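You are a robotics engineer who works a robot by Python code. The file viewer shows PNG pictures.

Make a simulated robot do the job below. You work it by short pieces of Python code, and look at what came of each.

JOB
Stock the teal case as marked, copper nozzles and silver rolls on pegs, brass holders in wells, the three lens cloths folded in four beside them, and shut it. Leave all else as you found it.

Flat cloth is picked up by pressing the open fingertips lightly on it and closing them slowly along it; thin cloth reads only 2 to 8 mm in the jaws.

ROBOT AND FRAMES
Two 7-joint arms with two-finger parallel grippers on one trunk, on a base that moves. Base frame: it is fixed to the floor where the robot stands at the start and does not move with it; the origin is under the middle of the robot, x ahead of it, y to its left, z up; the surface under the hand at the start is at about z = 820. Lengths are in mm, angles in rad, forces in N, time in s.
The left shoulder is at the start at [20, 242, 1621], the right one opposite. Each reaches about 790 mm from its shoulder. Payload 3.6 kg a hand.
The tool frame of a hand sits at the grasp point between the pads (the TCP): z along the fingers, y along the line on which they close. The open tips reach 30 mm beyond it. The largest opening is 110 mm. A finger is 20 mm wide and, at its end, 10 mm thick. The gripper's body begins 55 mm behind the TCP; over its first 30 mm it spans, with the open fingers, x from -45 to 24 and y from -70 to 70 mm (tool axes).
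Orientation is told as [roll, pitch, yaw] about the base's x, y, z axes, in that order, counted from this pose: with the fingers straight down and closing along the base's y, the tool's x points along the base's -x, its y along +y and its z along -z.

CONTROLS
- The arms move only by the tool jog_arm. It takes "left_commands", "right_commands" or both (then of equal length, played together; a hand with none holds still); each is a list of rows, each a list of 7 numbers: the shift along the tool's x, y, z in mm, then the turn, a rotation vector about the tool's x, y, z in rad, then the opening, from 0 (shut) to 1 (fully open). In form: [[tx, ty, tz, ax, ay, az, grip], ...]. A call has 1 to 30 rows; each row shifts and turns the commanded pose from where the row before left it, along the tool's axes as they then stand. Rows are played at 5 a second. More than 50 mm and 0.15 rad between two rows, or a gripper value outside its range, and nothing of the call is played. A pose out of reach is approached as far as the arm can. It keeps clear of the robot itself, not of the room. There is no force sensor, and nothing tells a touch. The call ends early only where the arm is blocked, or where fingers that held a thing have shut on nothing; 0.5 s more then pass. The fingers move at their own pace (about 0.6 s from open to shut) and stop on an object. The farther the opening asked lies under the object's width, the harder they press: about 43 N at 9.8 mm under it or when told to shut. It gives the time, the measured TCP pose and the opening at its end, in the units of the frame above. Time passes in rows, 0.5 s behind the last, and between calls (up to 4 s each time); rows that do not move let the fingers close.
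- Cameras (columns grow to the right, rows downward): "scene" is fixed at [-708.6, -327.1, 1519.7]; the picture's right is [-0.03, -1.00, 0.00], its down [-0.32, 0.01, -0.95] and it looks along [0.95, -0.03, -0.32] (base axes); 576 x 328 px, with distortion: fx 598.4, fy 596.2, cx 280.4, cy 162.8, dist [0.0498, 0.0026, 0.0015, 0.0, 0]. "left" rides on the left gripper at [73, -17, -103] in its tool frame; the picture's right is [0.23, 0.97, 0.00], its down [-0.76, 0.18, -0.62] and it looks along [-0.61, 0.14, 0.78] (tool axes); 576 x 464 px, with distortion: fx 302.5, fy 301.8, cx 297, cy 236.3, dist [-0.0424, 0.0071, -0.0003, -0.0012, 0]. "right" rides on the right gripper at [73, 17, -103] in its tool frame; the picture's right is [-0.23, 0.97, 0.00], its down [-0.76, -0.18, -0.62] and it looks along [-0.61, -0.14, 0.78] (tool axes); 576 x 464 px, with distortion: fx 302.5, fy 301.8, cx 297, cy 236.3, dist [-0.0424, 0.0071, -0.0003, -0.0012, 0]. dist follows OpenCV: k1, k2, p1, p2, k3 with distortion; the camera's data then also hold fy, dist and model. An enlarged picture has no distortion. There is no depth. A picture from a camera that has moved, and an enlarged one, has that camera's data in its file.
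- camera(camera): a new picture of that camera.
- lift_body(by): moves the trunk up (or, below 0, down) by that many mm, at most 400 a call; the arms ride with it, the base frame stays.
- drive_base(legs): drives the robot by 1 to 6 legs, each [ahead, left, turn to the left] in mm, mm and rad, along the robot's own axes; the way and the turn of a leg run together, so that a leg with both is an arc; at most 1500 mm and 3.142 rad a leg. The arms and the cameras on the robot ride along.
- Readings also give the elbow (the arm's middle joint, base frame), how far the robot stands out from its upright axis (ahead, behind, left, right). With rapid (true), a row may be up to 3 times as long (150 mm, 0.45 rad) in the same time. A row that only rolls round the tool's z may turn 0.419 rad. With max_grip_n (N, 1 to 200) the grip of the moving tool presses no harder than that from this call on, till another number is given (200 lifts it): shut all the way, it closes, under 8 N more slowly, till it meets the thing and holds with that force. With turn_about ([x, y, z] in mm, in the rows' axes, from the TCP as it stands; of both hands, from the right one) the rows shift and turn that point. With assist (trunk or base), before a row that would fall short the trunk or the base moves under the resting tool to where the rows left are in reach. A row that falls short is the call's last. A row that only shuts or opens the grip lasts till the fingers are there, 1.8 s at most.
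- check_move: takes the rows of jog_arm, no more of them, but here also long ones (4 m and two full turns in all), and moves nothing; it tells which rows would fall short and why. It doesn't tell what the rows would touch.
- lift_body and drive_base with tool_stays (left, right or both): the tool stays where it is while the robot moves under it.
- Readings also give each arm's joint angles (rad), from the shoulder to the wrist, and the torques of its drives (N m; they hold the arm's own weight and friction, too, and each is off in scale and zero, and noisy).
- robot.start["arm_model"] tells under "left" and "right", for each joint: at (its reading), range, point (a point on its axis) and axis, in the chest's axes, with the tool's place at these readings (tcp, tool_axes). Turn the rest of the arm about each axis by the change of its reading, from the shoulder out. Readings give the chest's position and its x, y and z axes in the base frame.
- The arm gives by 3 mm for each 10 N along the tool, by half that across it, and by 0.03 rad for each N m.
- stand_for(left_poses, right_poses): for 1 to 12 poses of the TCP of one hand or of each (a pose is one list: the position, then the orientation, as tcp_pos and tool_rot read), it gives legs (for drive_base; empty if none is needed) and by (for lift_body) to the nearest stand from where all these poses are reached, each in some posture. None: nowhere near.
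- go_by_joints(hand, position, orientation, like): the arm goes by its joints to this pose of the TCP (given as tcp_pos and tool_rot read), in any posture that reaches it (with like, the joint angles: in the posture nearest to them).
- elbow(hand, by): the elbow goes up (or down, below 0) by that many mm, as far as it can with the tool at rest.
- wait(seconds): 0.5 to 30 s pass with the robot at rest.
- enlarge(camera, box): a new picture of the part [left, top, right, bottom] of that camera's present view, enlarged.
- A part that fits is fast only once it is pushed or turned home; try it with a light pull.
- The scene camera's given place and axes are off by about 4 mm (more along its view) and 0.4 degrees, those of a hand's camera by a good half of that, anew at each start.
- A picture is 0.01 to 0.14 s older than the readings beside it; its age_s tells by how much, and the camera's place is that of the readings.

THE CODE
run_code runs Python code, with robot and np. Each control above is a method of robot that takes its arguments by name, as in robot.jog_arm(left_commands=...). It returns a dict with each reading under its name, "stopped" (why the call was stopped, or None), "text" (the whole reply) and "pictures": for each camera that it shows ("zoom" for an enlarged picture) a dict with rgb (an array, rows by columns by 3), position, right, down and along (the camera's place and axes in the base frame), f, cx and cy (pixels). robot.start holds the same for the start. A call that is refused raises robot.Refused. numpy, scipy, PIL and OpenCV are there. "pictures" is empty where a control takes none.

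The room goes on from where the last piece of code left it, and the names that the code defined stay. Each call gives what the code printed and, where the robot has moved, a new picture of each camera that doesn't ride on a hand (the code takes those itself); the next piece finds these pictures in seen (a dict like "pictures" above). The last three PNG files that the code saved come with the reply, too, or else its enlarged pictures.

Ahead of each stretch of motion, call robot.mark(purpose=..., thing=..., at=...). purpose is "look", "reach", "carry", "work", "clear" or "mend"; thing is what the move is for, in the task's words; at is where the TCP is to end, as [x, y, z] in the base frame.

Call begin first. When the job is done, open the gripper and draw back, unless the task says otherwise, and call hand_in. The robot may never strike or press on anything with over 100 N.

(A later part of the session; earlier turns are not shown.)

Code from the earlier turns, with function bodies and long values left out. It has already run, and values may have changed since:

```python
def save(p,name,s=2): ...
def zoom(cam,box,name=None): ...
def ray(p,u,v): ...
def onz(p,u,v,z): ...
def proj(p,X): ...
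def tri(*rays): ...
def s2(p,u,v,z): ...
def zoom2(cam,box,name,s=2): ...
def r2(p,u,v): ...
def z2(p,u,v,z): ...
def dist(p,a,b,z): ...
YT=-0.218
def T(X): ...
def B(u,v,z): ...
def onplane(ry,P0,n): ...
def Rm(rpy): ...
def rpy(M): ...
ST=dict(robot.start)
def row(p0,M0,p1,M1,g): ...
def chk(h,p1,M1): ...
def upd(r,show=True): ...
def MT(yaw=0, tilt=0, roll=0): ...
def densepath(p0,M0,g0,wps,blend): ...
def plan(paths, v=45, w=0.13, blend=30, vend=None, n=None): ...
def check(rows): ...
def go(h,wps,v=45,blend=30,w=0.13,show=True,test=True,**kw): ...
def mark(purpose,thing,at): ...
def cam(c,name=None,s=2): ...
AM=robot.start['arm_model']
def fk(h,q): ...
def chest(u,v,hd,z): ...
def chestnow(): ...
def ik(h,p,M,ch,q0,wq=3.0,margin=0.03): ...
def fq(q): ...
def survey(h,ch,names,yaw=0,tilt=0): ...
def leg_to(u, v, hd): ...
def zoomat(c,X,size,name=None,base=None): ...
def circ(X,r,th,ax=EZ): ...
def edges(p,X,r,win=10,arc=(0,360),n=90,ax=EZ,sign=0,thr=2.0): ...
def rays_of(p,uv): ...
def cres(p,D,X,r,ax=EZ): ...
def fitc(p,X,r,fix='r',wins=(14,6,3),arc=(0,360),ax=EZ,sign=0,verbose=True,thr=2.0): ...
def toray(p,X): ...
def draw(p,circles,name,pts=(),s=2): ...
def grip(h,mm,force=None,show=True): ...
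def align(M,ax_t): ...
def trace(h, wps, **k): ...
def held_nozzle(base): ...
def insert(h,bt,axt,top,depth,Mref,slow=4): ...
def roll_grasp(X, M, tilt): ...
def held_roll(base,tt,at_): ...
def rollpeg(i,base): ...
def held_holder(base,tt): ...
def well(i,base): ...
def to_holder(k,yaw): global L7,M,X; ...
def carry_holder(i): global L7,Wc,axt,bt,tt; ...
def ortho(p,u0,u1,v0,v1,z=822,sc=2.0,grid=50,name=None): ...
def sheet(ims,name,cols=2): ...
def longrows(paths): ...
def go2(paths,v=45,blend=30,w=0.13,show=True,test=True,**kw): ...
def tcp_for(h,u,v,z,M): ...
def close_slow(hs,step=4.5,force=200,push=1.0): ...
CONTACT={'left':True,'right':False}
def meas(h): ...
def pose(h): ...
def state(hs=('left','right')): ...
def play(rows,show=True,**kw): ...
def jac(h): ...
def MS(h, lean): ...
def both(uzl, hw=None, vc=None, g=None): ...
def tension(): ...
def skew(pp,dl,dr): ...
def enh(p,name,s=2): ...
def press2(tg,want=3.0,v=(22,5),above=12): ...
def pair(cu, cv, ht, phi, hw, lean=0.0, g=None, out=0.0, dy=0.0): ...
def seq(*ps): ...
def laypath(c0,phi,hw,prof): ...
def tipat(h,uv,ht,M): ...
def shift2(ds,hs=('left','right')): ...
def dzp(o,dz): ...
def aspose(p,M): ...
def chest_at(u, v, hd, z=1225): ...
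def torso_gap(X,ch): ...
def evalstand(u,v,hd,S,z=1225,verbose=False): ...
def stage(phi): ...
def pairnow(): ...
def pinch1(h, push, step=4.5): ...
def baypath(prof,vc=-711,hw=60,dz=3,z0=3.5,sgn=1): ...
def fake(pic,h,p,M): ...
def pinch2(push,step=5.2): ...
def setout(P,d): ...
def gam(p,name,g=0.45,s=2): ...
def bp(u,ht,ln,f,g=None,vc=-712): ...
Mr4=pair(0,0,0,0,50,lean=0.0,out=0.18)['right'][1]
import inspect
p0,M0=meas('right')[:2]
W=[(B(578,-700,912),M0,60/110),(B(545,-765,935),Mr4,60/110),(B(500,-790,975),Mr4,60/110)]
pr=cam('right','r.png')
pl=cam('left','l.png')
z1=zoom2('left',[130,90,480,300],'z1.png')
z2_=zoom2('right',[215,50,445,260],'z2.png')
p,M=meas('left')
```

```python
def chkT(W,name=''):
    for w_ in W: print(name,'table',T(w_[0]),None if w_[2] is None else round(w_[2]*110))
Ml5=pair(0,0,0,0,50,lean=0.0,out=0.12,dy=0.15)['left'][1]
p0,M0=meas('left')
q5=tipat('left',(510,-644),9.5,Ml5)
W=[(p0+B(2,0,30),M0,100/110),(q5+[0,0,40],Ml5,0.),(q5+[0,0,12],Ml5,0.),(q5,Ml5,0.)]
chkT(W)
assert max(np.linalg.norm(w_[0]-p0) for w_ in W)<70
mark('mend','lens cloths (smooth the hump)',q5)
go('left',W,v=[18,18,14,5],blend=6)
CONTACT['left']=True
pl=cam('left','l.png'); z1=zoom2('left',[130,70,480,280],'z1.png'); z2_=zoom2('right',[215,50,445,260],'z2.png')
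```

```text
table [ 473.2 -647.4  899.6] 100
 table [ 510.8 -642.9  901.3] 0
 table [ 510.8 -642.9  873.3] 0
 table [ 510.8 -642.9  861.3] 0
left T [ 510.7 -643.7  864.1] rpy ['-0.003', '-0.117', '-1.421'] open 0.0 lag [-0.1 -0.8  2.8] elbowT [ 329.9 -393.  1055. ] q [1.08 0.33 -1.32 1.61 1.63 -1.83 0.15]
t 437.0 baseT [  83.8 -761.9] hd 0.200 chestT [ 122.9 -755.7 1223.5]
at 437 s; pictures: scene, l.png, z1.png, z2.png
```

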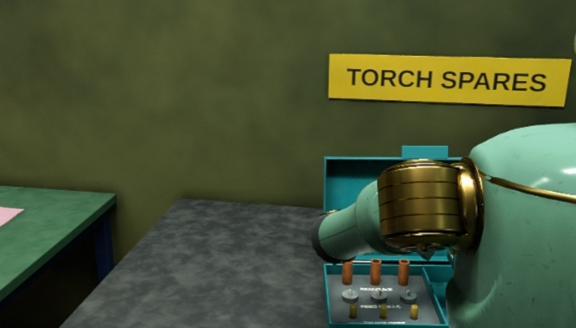

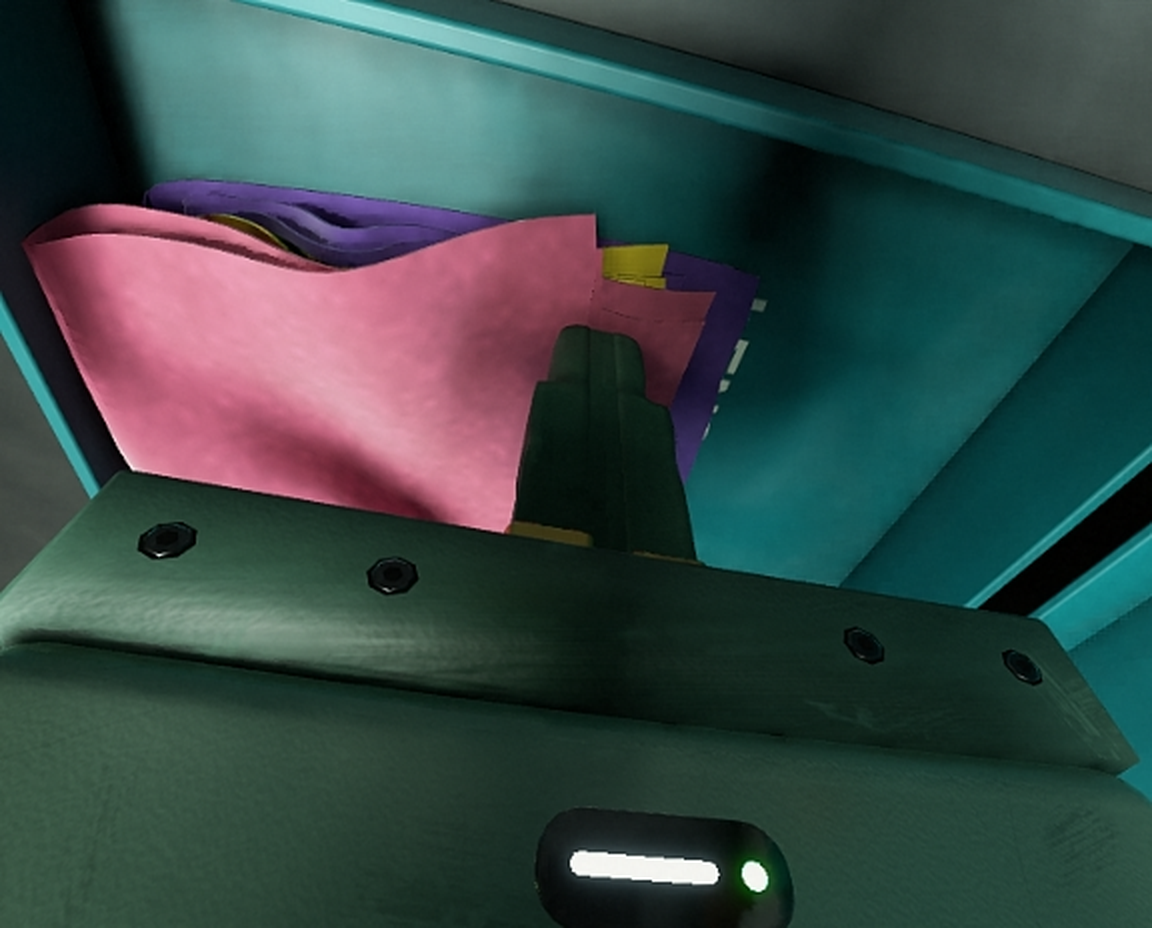

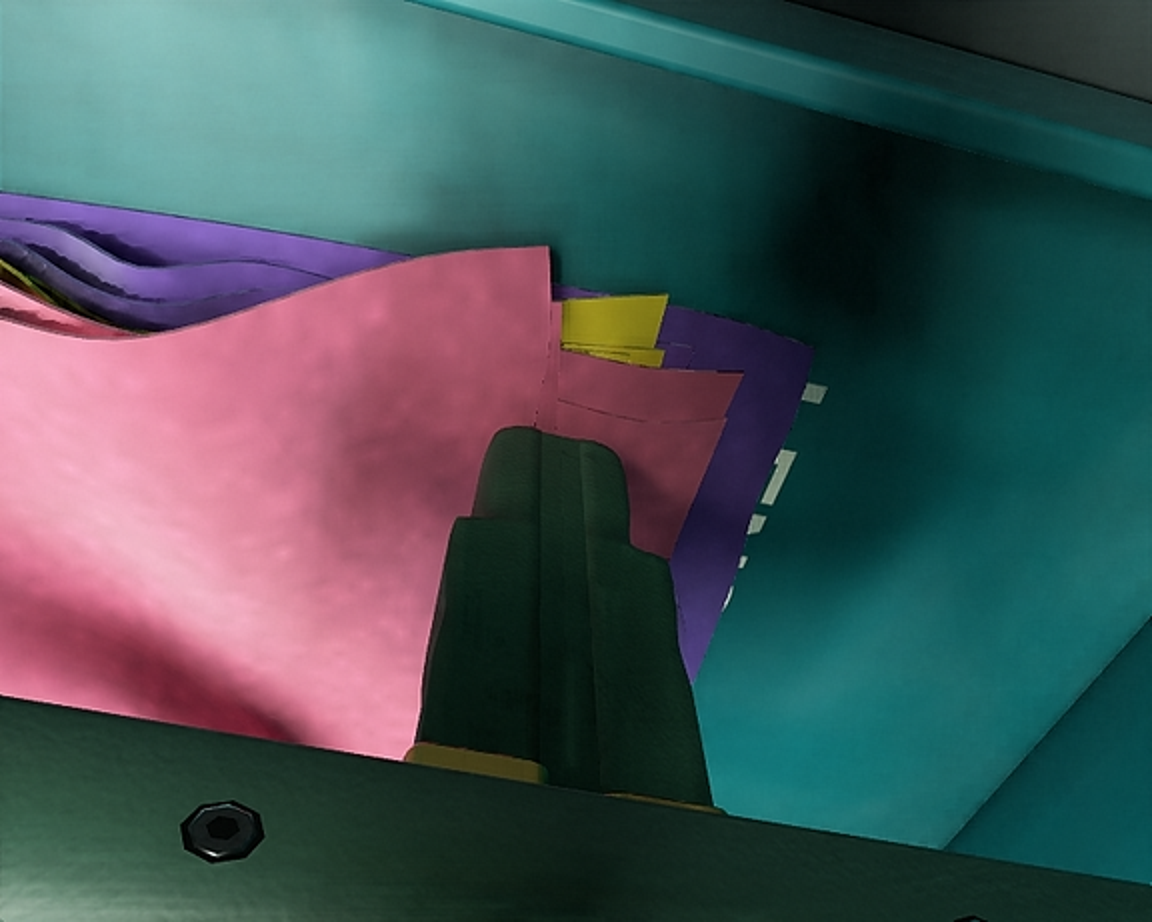

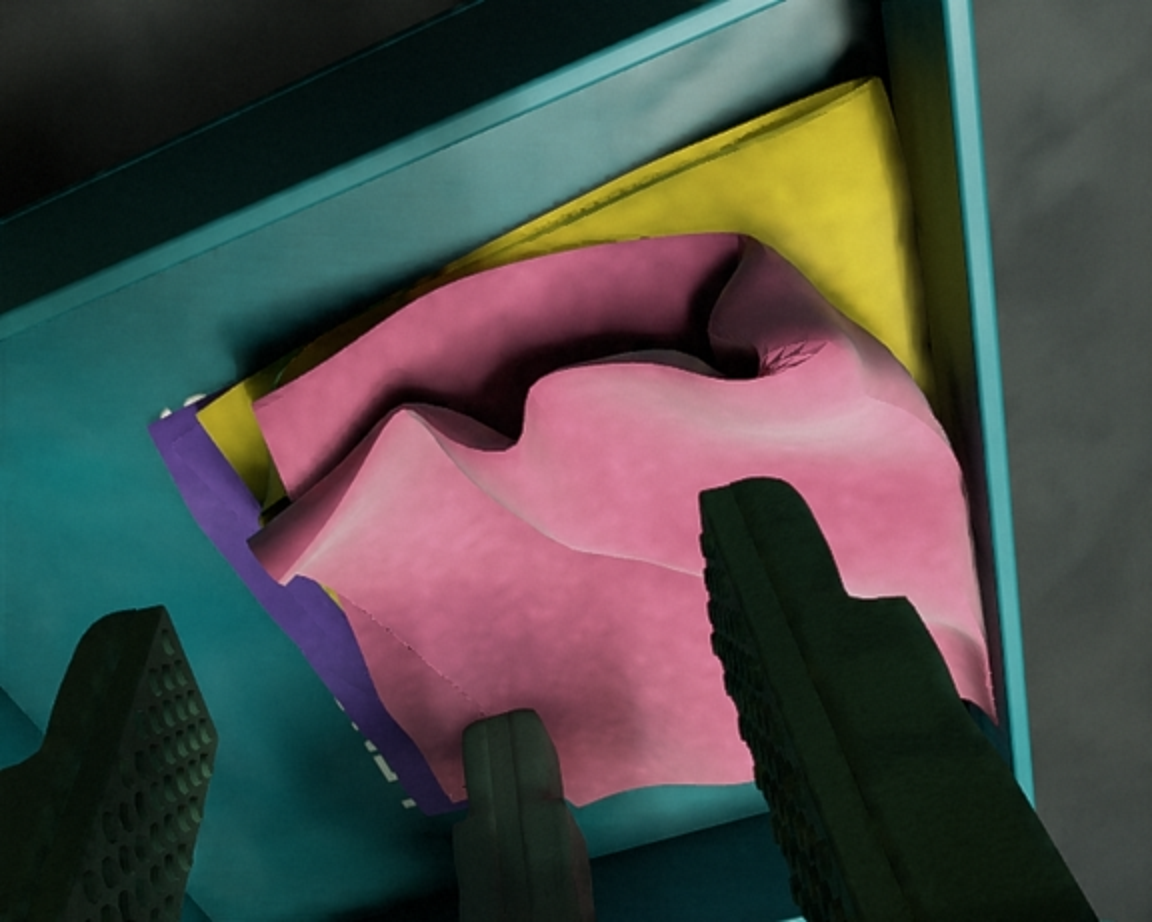

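```python
p0,M0=pose('left')
W=[(p0+B(13,2,0.8),M0,0.)]
chkT(W)
mark('mend','lens cloths (smooth the hump)',W[-1][0])
go('left',W,v=4)
pl=cam('left','l.png'); z1=zoom2('left',[130,70,480,280],'z1.png'); z2_=zoom2('right',[215,50,445,260],'z2.png')
```

```text
table [ 523.8 -640.9  862.1] 0
left T [ 522.8 -642.   863.7] rpy ['-0.007', '-0.115', '-1.421'] open 0.0 lag [-1.  -1.2  1.6] elbowT [ 333.9 -398.1 1056.2] q [1.09 0.30 -1.31 1.55 1.64 -1.83 0.11]
t 438.5 baseT [  83.8 -761.9] hd 0.200 chestT [ 123.  -755.7 1223.3]
at 439 s; pictures: scene, l.png, z1.png, z2.png
```

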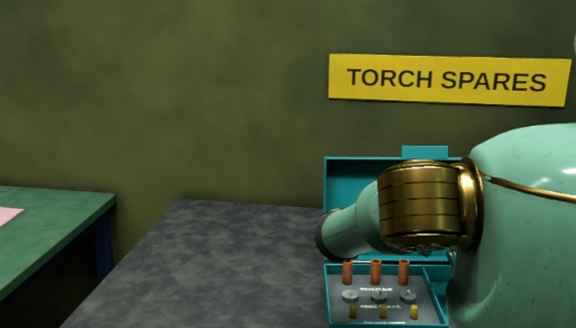

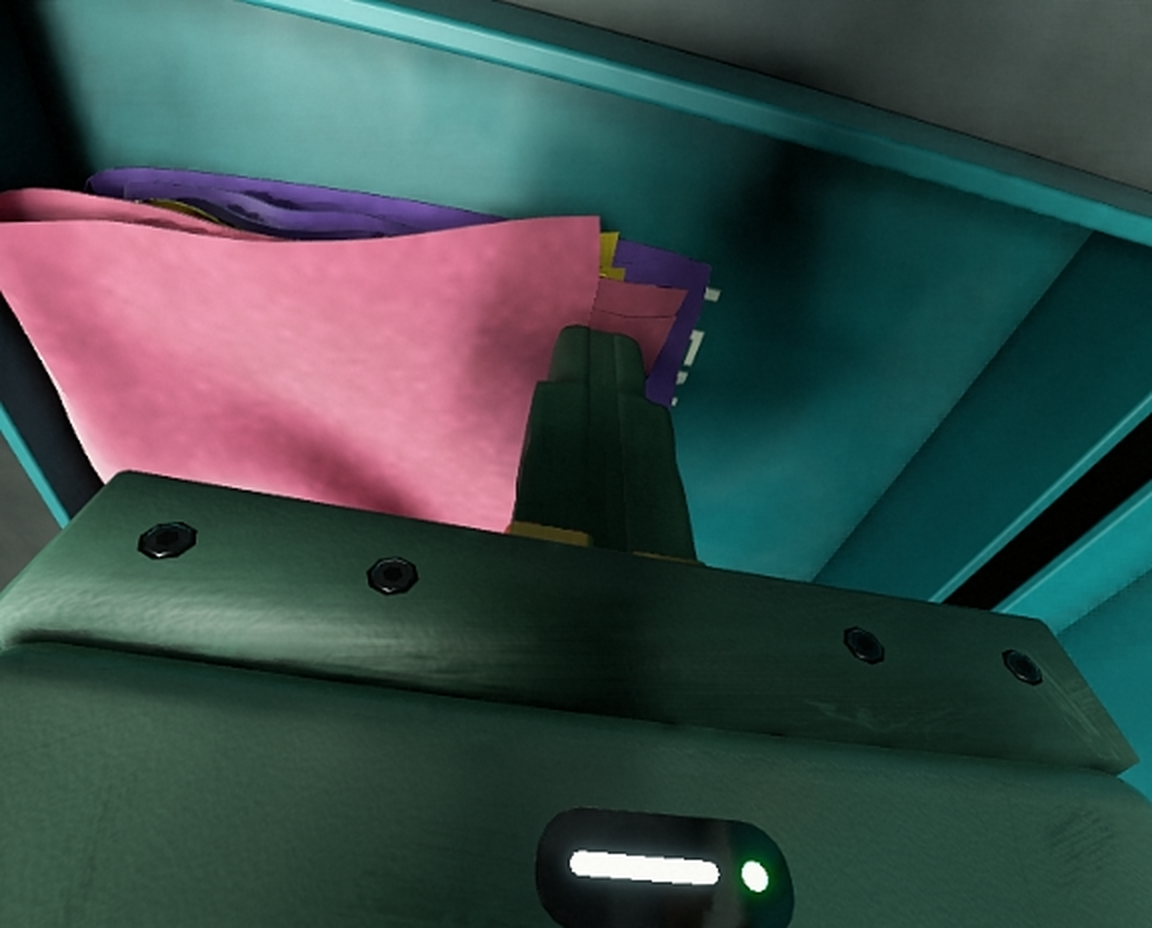

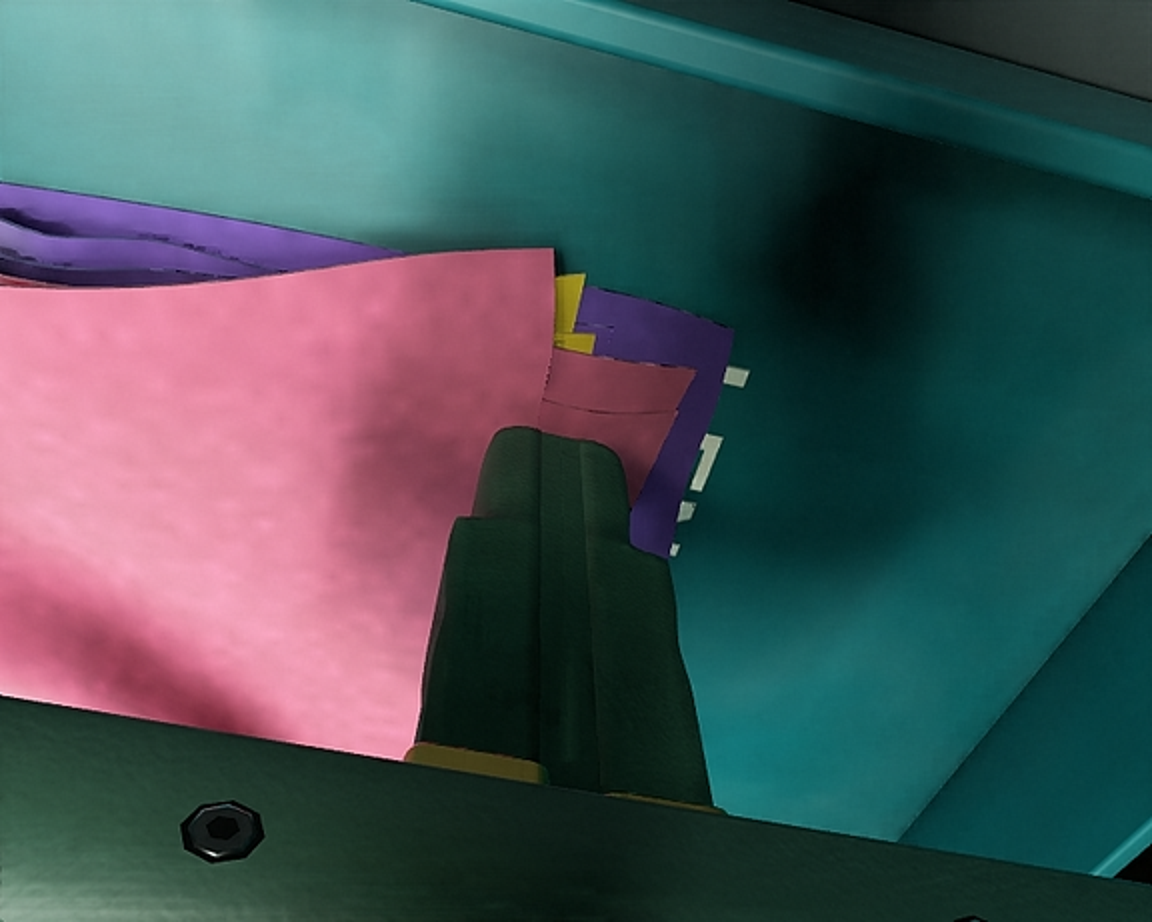

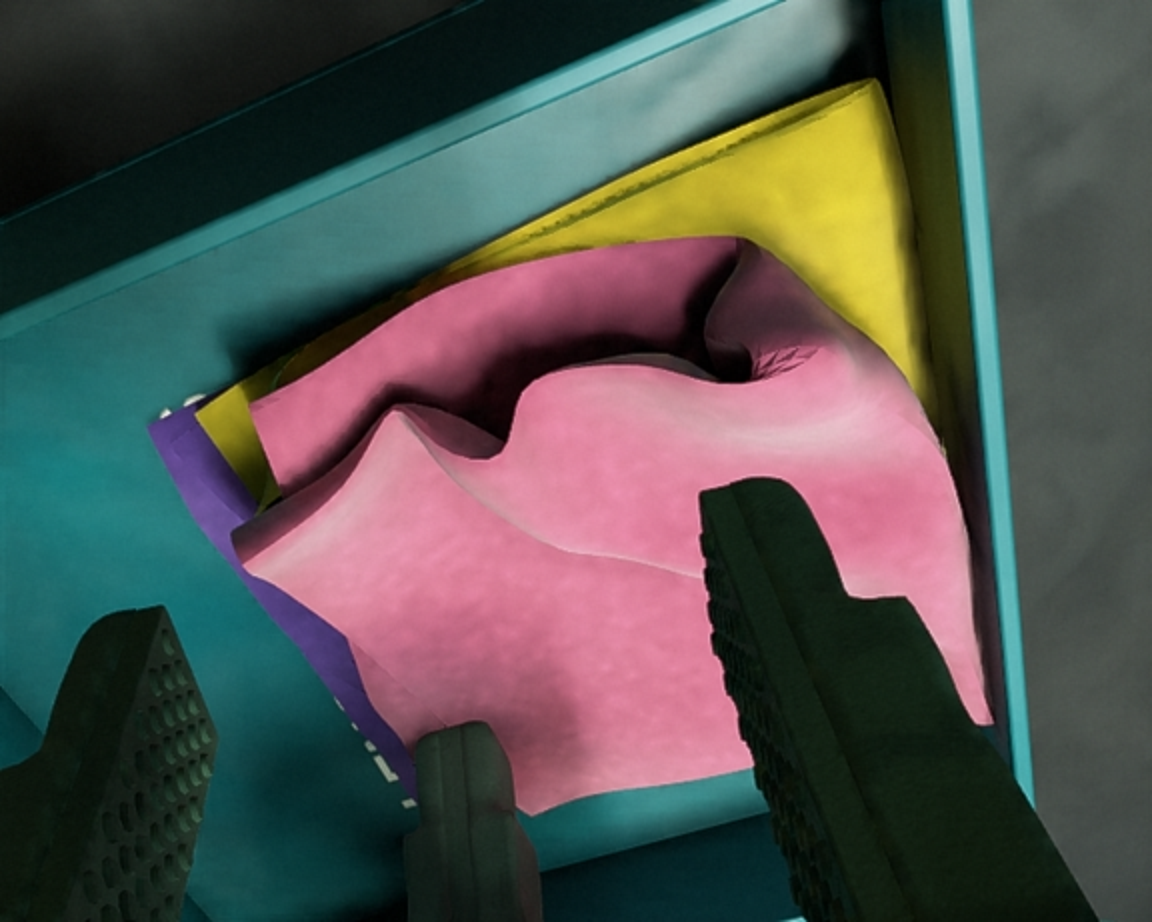

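```python
Mr5=pair(0,0,0,0,50,lean=0.0,out=0.24,dy=0.15)['right'][1]
q6=tipat('right',(462,-735),62,Mr5)
p0,M0=meas('right')
W=[(q6,Mr5,0.)]
chkT(W); print(AM['right']['range'])
t=check(longrows({'right':W+[(tipat('right',(462,-730),13,Mr5),Mr5,0.),(tipat('right',(433,-757),13,Mr5),Mr5,0.)]})); print(t)
if 'every row' in t:
    mark('mend','pink lens cloth',q6)
    go('right',W,v=22)
    pr=cam('right','r.png'); z2_=zoom('right',[170,70,430,280]); gam(z2_,'z2.png',0.7)
    o=ortho(pr,370,600,-830,-600,z=845,sc=4,grid=25,name='o.png')
```

```text
table [ 465.5 -743.2  910.6] 0
[[-1.15192, 2.96706], [-0.40143, 2.56563], [-2.56563, 2.56563], [0.03491, 2.51327], [-2.86234, 2.86234], [-2.86234, 2.86234], [-3.00197, 3.00197]]
every row is in reach
right T [ 465.4 -742.6  910.6] rpy ['-0.002', '-0.241', '1.717'] open 0.0 lag [-0.   0.5 -0. ] elbowT [  430.1 -1068.3  1037.1] q [0.95 0.50 -1.16 2.02 1.67 -1.95 0.43]
t 439.9 baseT [  83.8 -761.9] hd 0.200 chestT [ 122.9 -755.6 1223.4]
at 440 s; pictures: scene, r.png, z2.png, o.png
```

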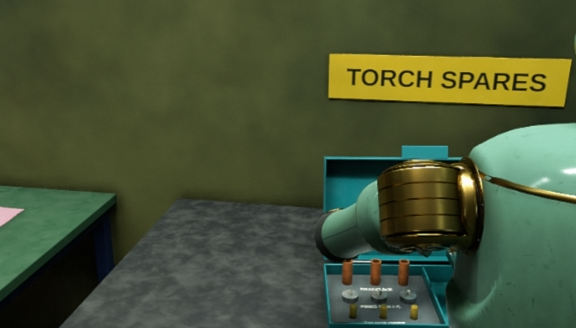

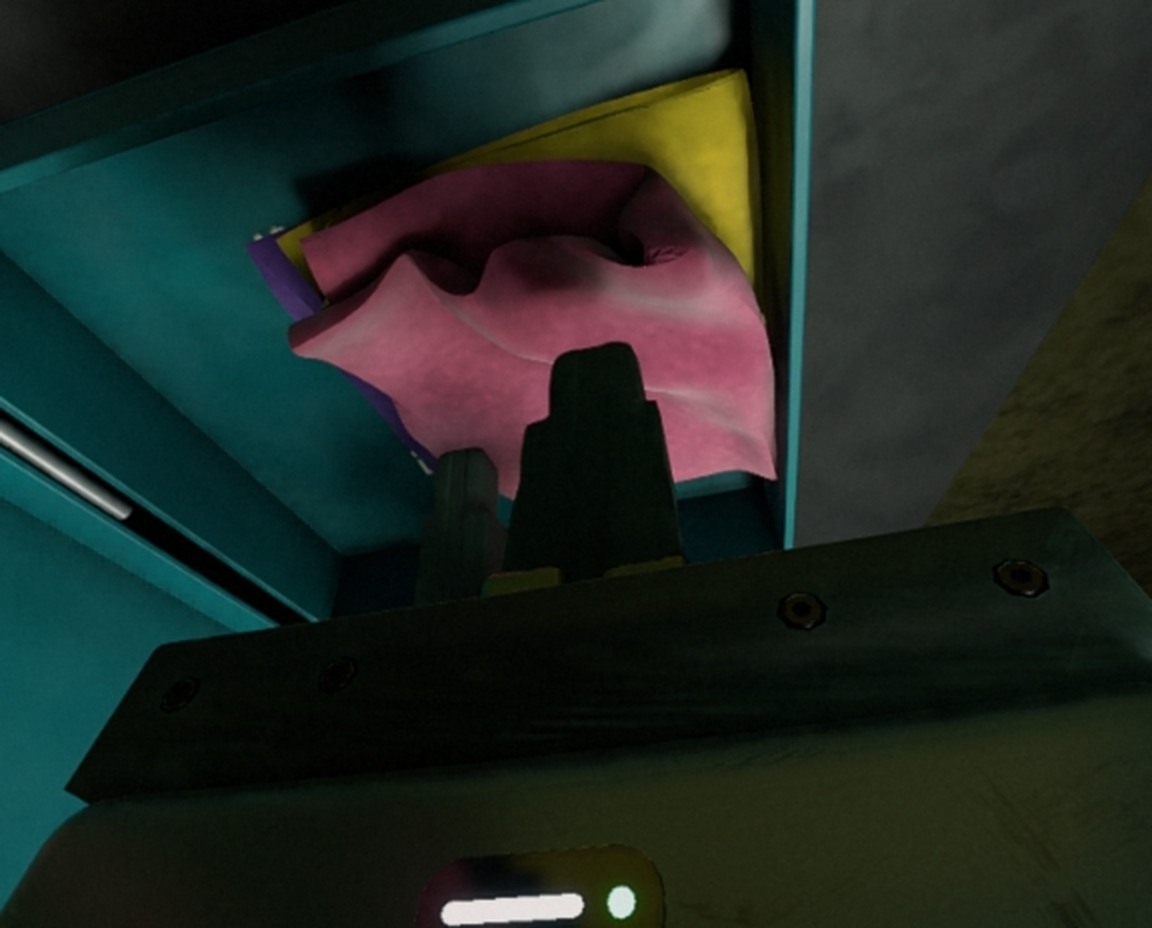

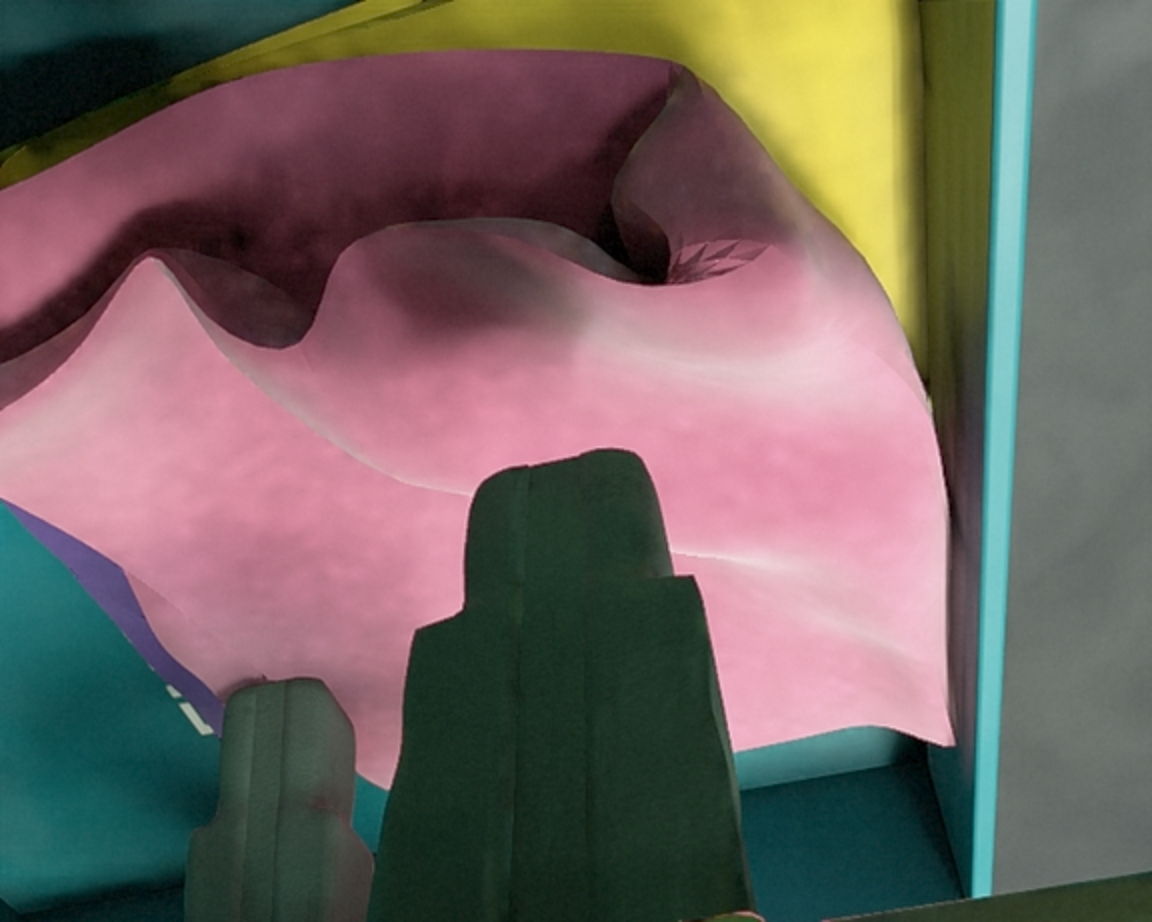

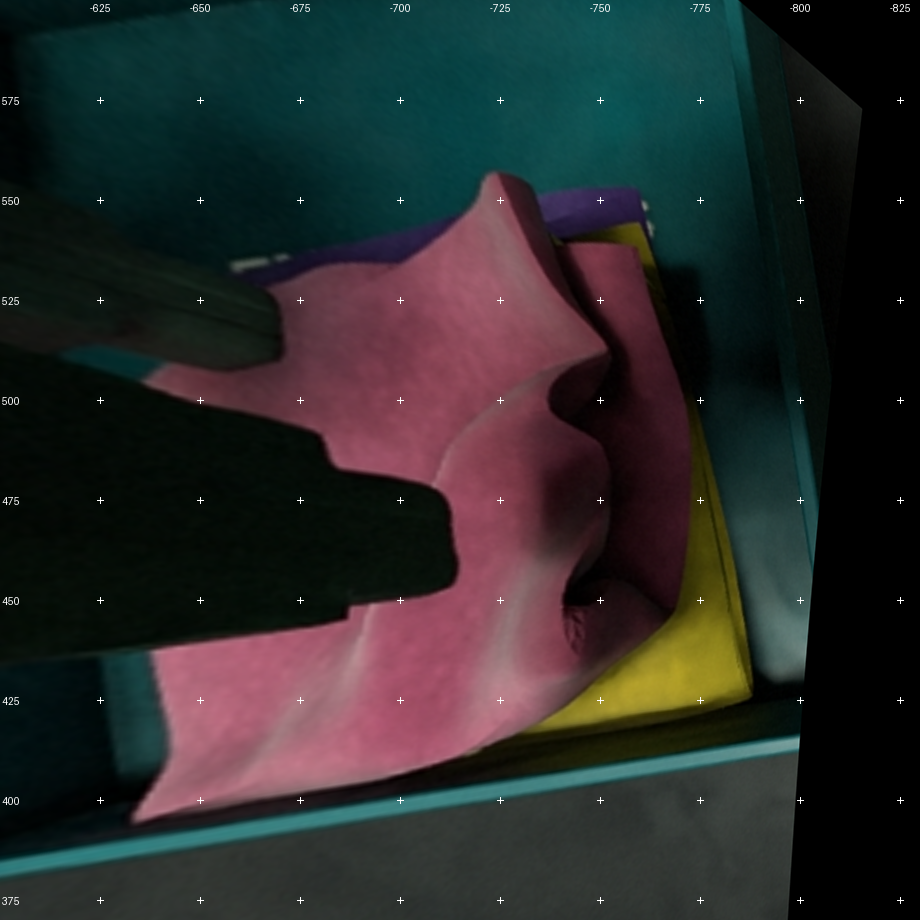

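```python
pA=B(499.9,-789.6,974.); MA=Rm([-0.013,-0.181,1.567+YT]); pB,MB=meas('right')
# rebuild the earlier right-camera view from the present one
prA=dict(pr)
for k in ('right','down','along'): prA[k]=MA@MB.T@np.array(pr[k])
prA['position']=pA+MA@MB.T@(np.array(pr['position'])-pB)
def rA(x,y): return ray(prA,215+(x+.5)*230/1152-.5,50+(y+.5)*210/922*(922/1052)*1.0-.5) 
zz=zoom('right',[215,50,445,260]); print(zz['rgb'].shape,zz['f'],zz['cx'],zz['cy'])
zA=dict(zz)
for k in ('right','down','along'): zA[k]=MA@MB.T@np.array(zz[k])
zA['position']=pA+MA@MB.T@(np.array(zz['position'])-pB)
for nm,a_,b_ in (('peak',(398,404),(410,251)),('valley',(487,460),(465,294)),('kink',(752,378),(643,264)),('apex foot',(742,237),(648,165)),('top far right',(233,531),(290,326)),('bottom far right',(250,404),(300,240)),('near left',(992,724),(777,479)),('yellow near right',(878,80),(743,69)),('yellow far right',(195,412),(275,238)),('purple far right',(149,428),(247,243)),('ridge',(570,549),(530,358)),('roof edge',(545,376),(503,243))):
    X,e_=tri(r2(zA,*a_),r2(pr,*b_)); print(nm,T(X),np.round(e_,1))
```

```text
(461, 576, 3) 646.3 214.4 409.3
peak [ 510.8 -752.4  845.4] [0.1 0.1]
valley [ 496.2 -746.2  859.2] [0.6 0.6]
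kink [ 451.9 -763.   878.8] [0.4 0.4]
apex foot [ 448.1 -773.1  854.6] [0.1 0.1]
top far right [ 546.7 -740.3  855.9] [0.1 0.1]
bottom far right [ 536.8 -760.4  847.7] [0. 0.]
near left [ 395.3 -637.8  848.2] [0.1 0.1]
yellow near right [ 425.7 -788.7  847. ] [0.6 0.6]
yellow far right [ 552.1 -752.4  830.8] [0.3 0.3]
purple far right [ 564.1 -748.7  825.4] [0.6 0.6]
ridge [ 484.7 -713.4  847.8] [0.2 0.2]
roof edge [ 483.2 -761.9  862.9] [0.3 0.3]
at 440 s; pictures: 808_zoom.png
```

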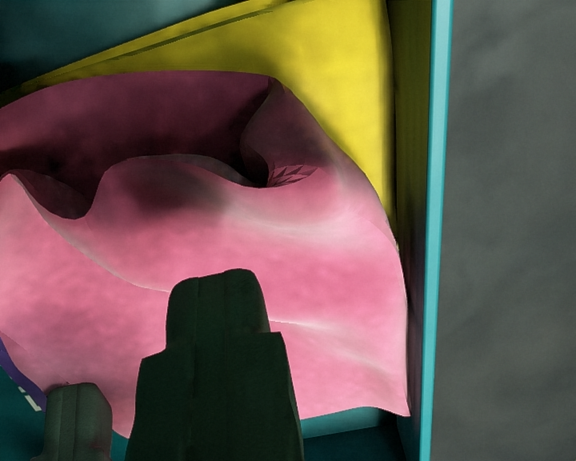

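```python
W=[(tipat('right',(477,-733),48,Mr5),Mr5,0.),(tipat('right',(476,-735),24,Mr5),Mr5,0.),(tipat('right',(471,-740),15.5,Mr5),Mr5,0.),(tipat('right',(456,-754),15,Mr5),Mr5,0.)]
chkT(W)
mark('mend','pink lens cloth',W[-1][0])
go('right',W,v=[12,10,6,5],blend=4)
CONTACT['right']=True
pr=cam('right'); gam(pr,'r.png',0.7); pl=cam('left','l.png')
o=ortho(pr,370,600,-830,-600,z=845,sc=4,grid=25,name='o.png')
```

```text
table [ 480.5 -741.2  896.6] 0
 table [ 479.5 -743.2  872.6] 0
 table [ 474.5 -748.2  864.1] 0
 table [ 459.5 -762.2  863.6] 0
right T [ 458.8 -763.2  864.1] rpy ['-0.002', '-0.241', '1.726'] open 0.0 lag [-0.6 -1.1  0.5] elbowT [  401.7 -1087.8  1012. ] q [0.81 0.55 -1.14 2.01 1.52 -1.86 0.29]
t 442.4 baseT [  83.8 -761.9] hd 0.200 chestT [ 123.1 -755.7 1222.6]
at 442 s; pictures: scene, r.png, l.png, o.png
```

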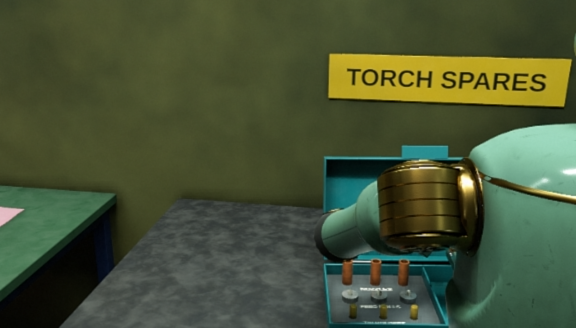

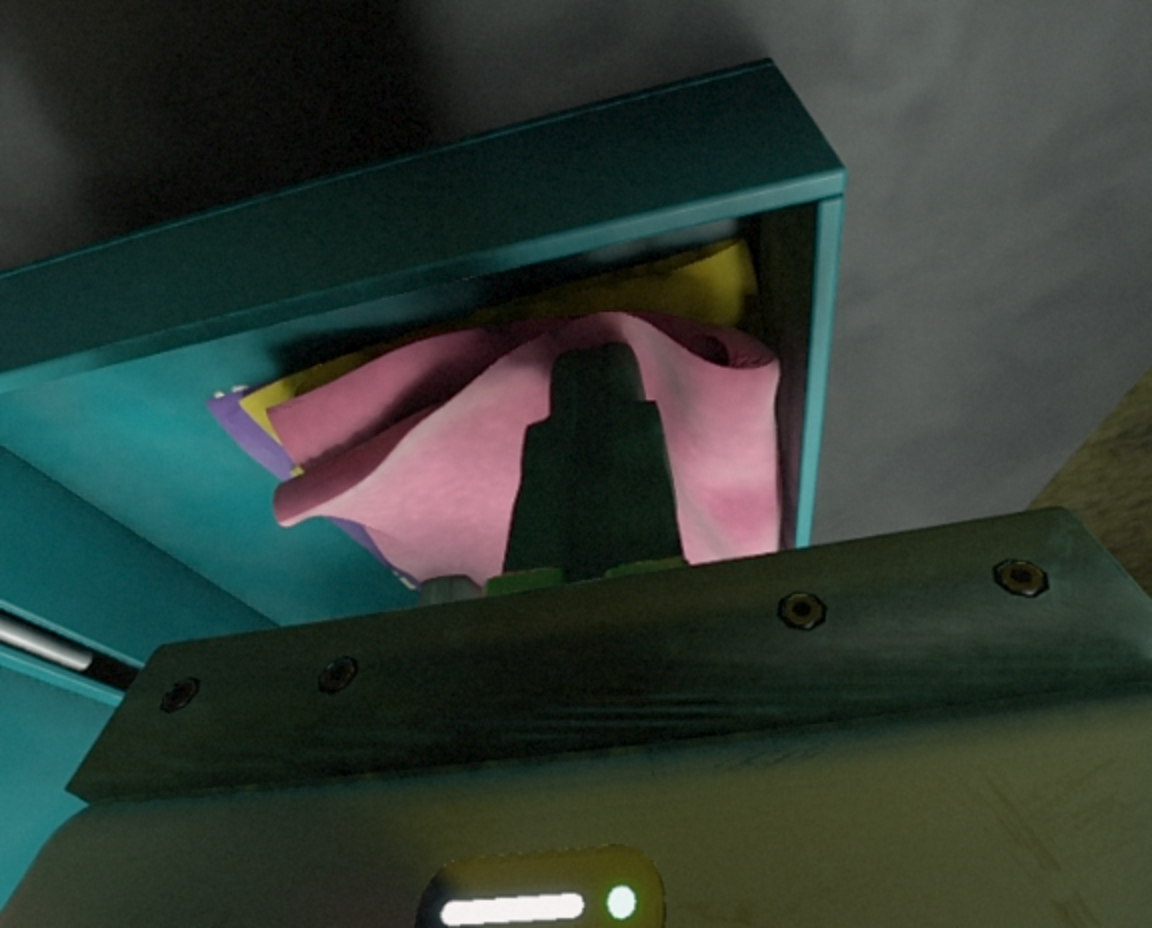

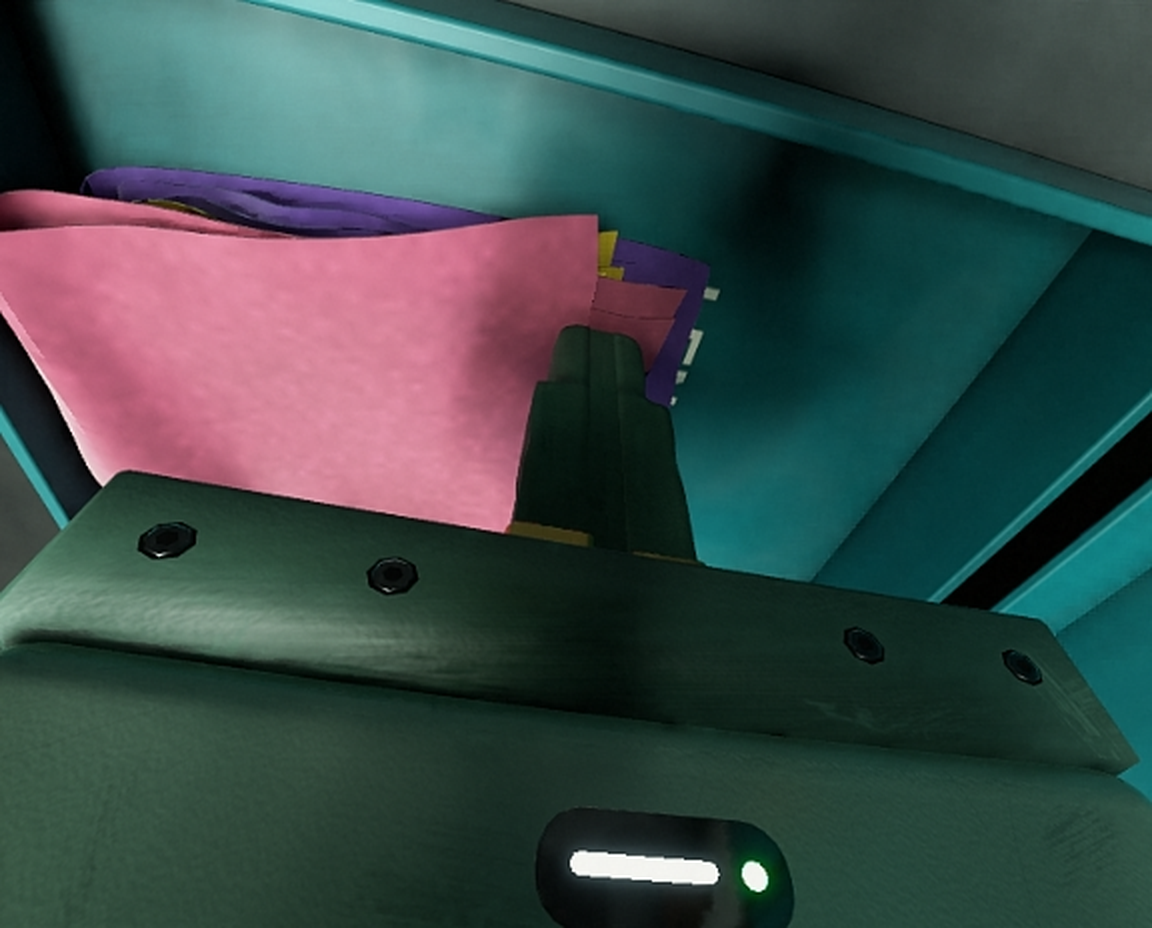

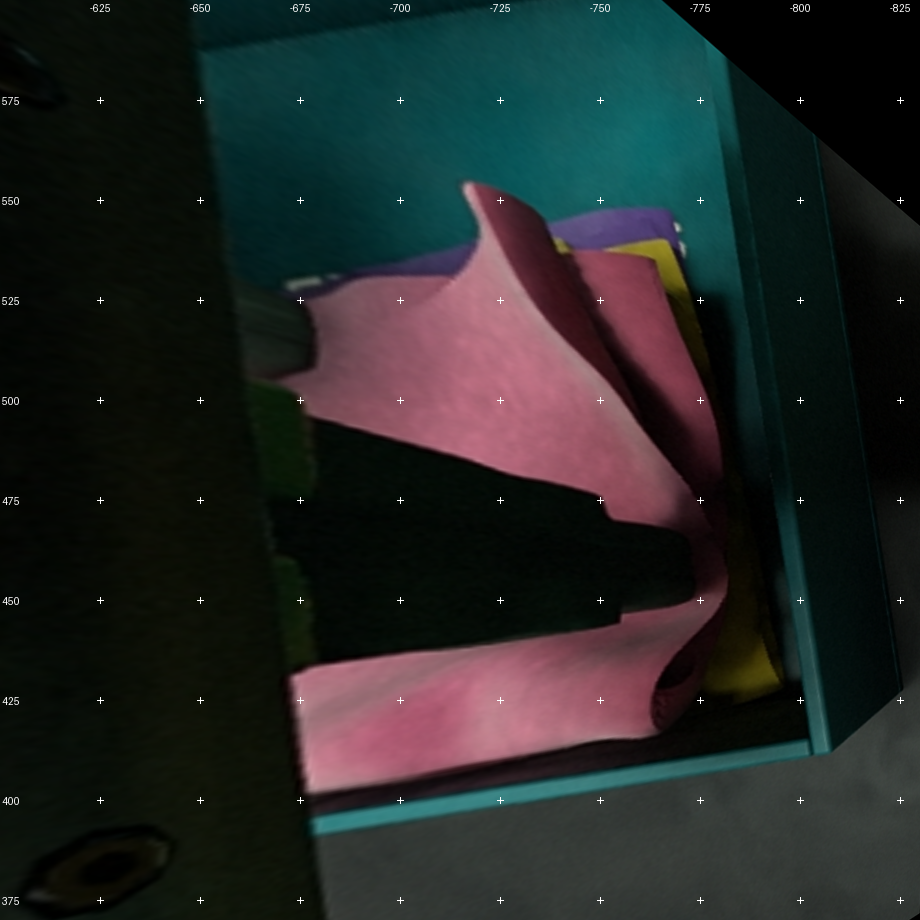

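```python
p0,M0=pose('left')
W=[(p0+B(0,0,13),Ml5,0.),(tipat('left',(504,-642),24,Ml5),Ml5,0.),(tipat('left',(504,-642),12.8,Ml5),Ml5,0.),(tipat('left',(518,-649),12.3,Ml5),Ml5,0.)]
chkT(W)
mark('mend','pink lens cloth',W[-1][0])
go('left',W,v=[8,10,6,4.5],blend=2)
pr=cam('right'); gam(pr,'r.png',0.7); pl=cam('left','l.png'); z1=zoom2('left',[130,70,480,280],'z1.png')
```

```text
table [ 523.8 -640.9  875.1] 0
 table [ 504.8 -640.9  875.8] 0
 table [ 504.8 -640.9  864.6] 0
 table [ 518.8 -647.9  864.1] 0
left T [ 518.1 -648.3  865. ] rpy ['-0.005', '-0.115', '-1.421'] open 0.0 lag [-0.8 -0.4  0.9] elbowT [ 333.5 -401.4 1053. ] q [1.08 0.30 -1.30 1.57 1.63 -1.85 0.14]
t 444.7 baseT [  83.8 -761.9] hd 0.200 chestT [ 123.1 -755.7 1223.5]
at 445 s; pictures: scene, r.png, l.png, z1.png
```

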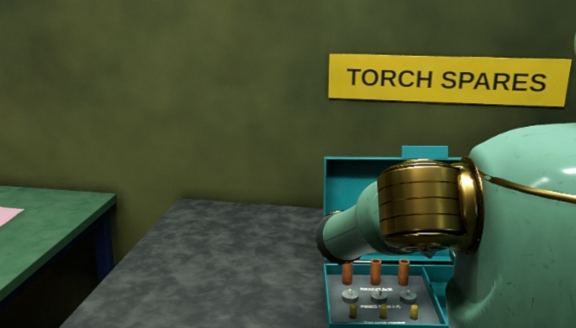

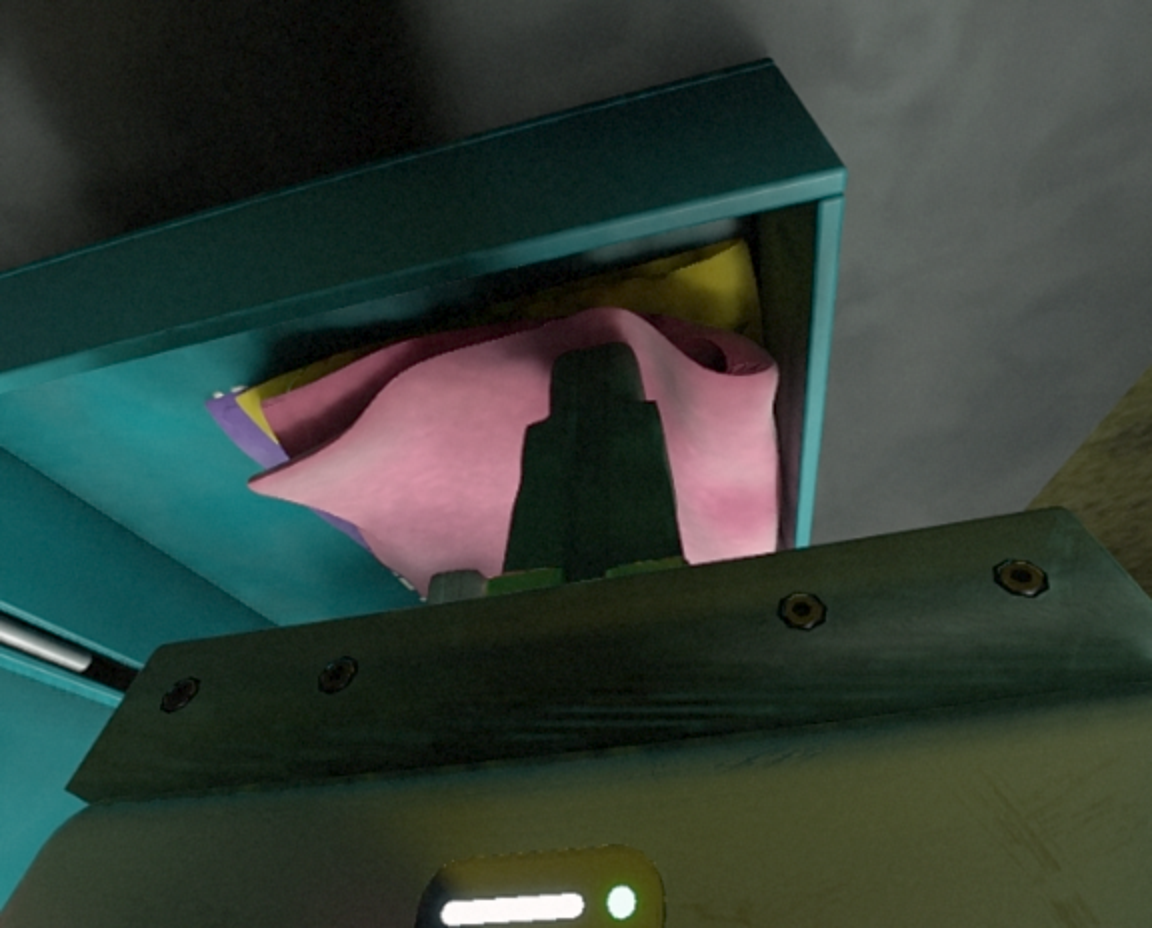

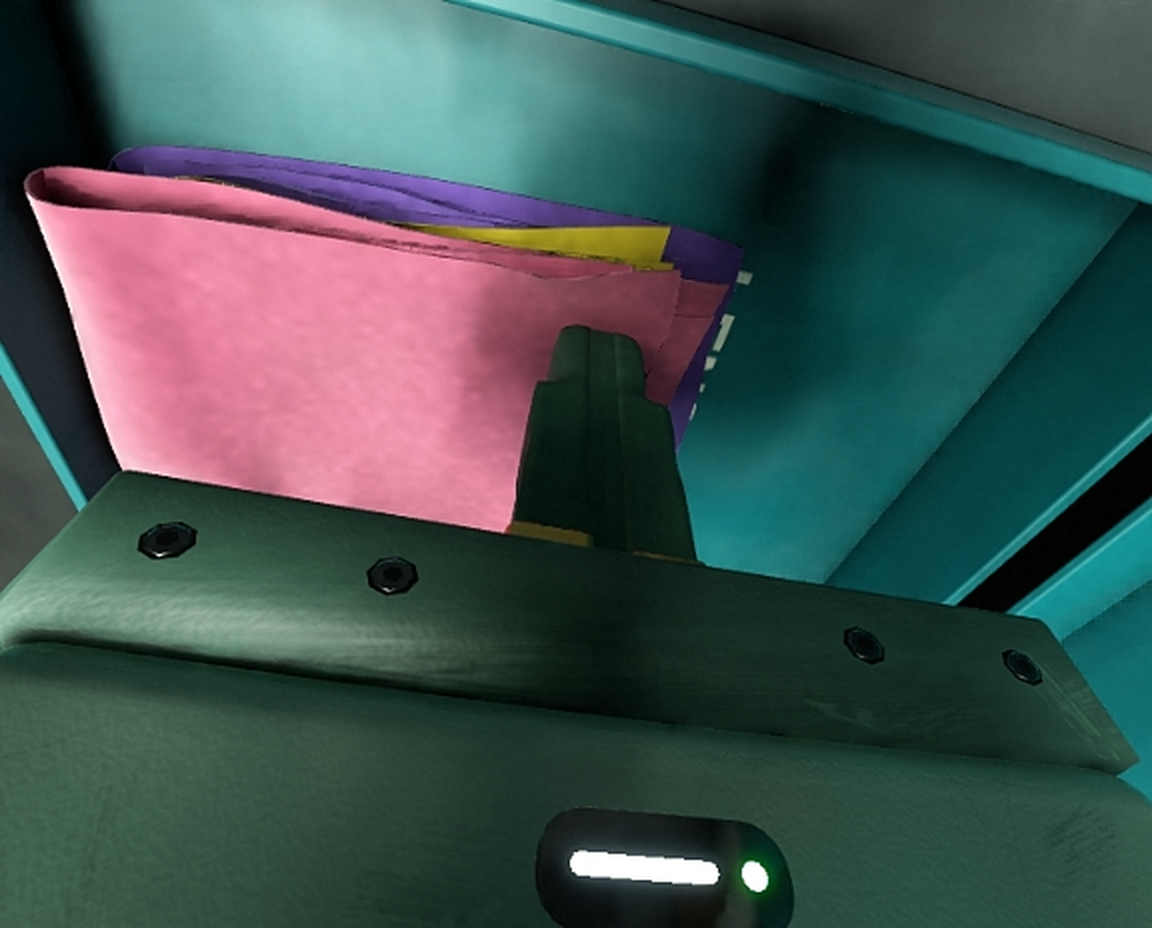

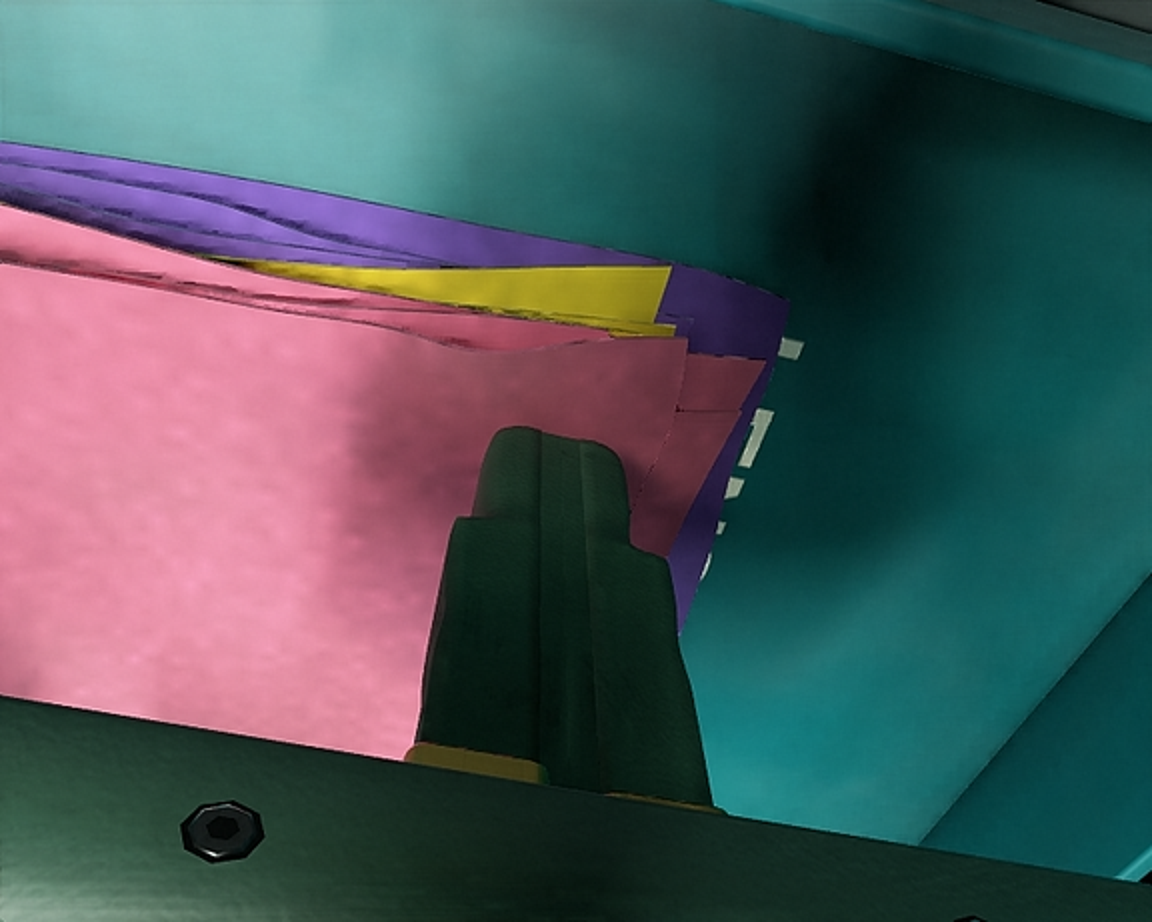

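```python
Mr6=pair(0,0,0,0,50,lean=0.0,out=0.28,dy=0.15)['right'][1]
p0,M0=pose('right')
W=[(p0+B(0,-2,24),Mr5,0.),(tipat('right',(500,-752),62,Mr6),Mr6,0.)]
chkT(W)
mark('mend','pink lens cloth',W[-1][0])
go('right',W,v=[12,20],blend=8)
CONTACT['right']=False
prP=pr
pr=cam('right'); gam(pr,'r.png',0.7); pl=cam('left','l.png')
o=ortho(pr,370,600,-830,-600,z=845,sc=4,grid=25,name='o.png')
```

```text
table [ 459.5 -764.2  887.6] 0
 table [ 503.6 -761.3  910.3] 0
right T [ 503.  -761.6  910.5] rpy ['0.007', '-0.279', '1.724'] open 0.0 lag [-0.6 -0.3  0.2] elbowT [  425.6 -1083.8  1036.9] q [0.92 0.54 -1.06 1.94 1.70 -1.90 0.25]
t 446.2 baseT [  83.8 -761.9] hd 0.200 chestT [ 123.2 -755.6 1223.3]
at 446 s; pictures: scene, r.png, l.png, o.png
```

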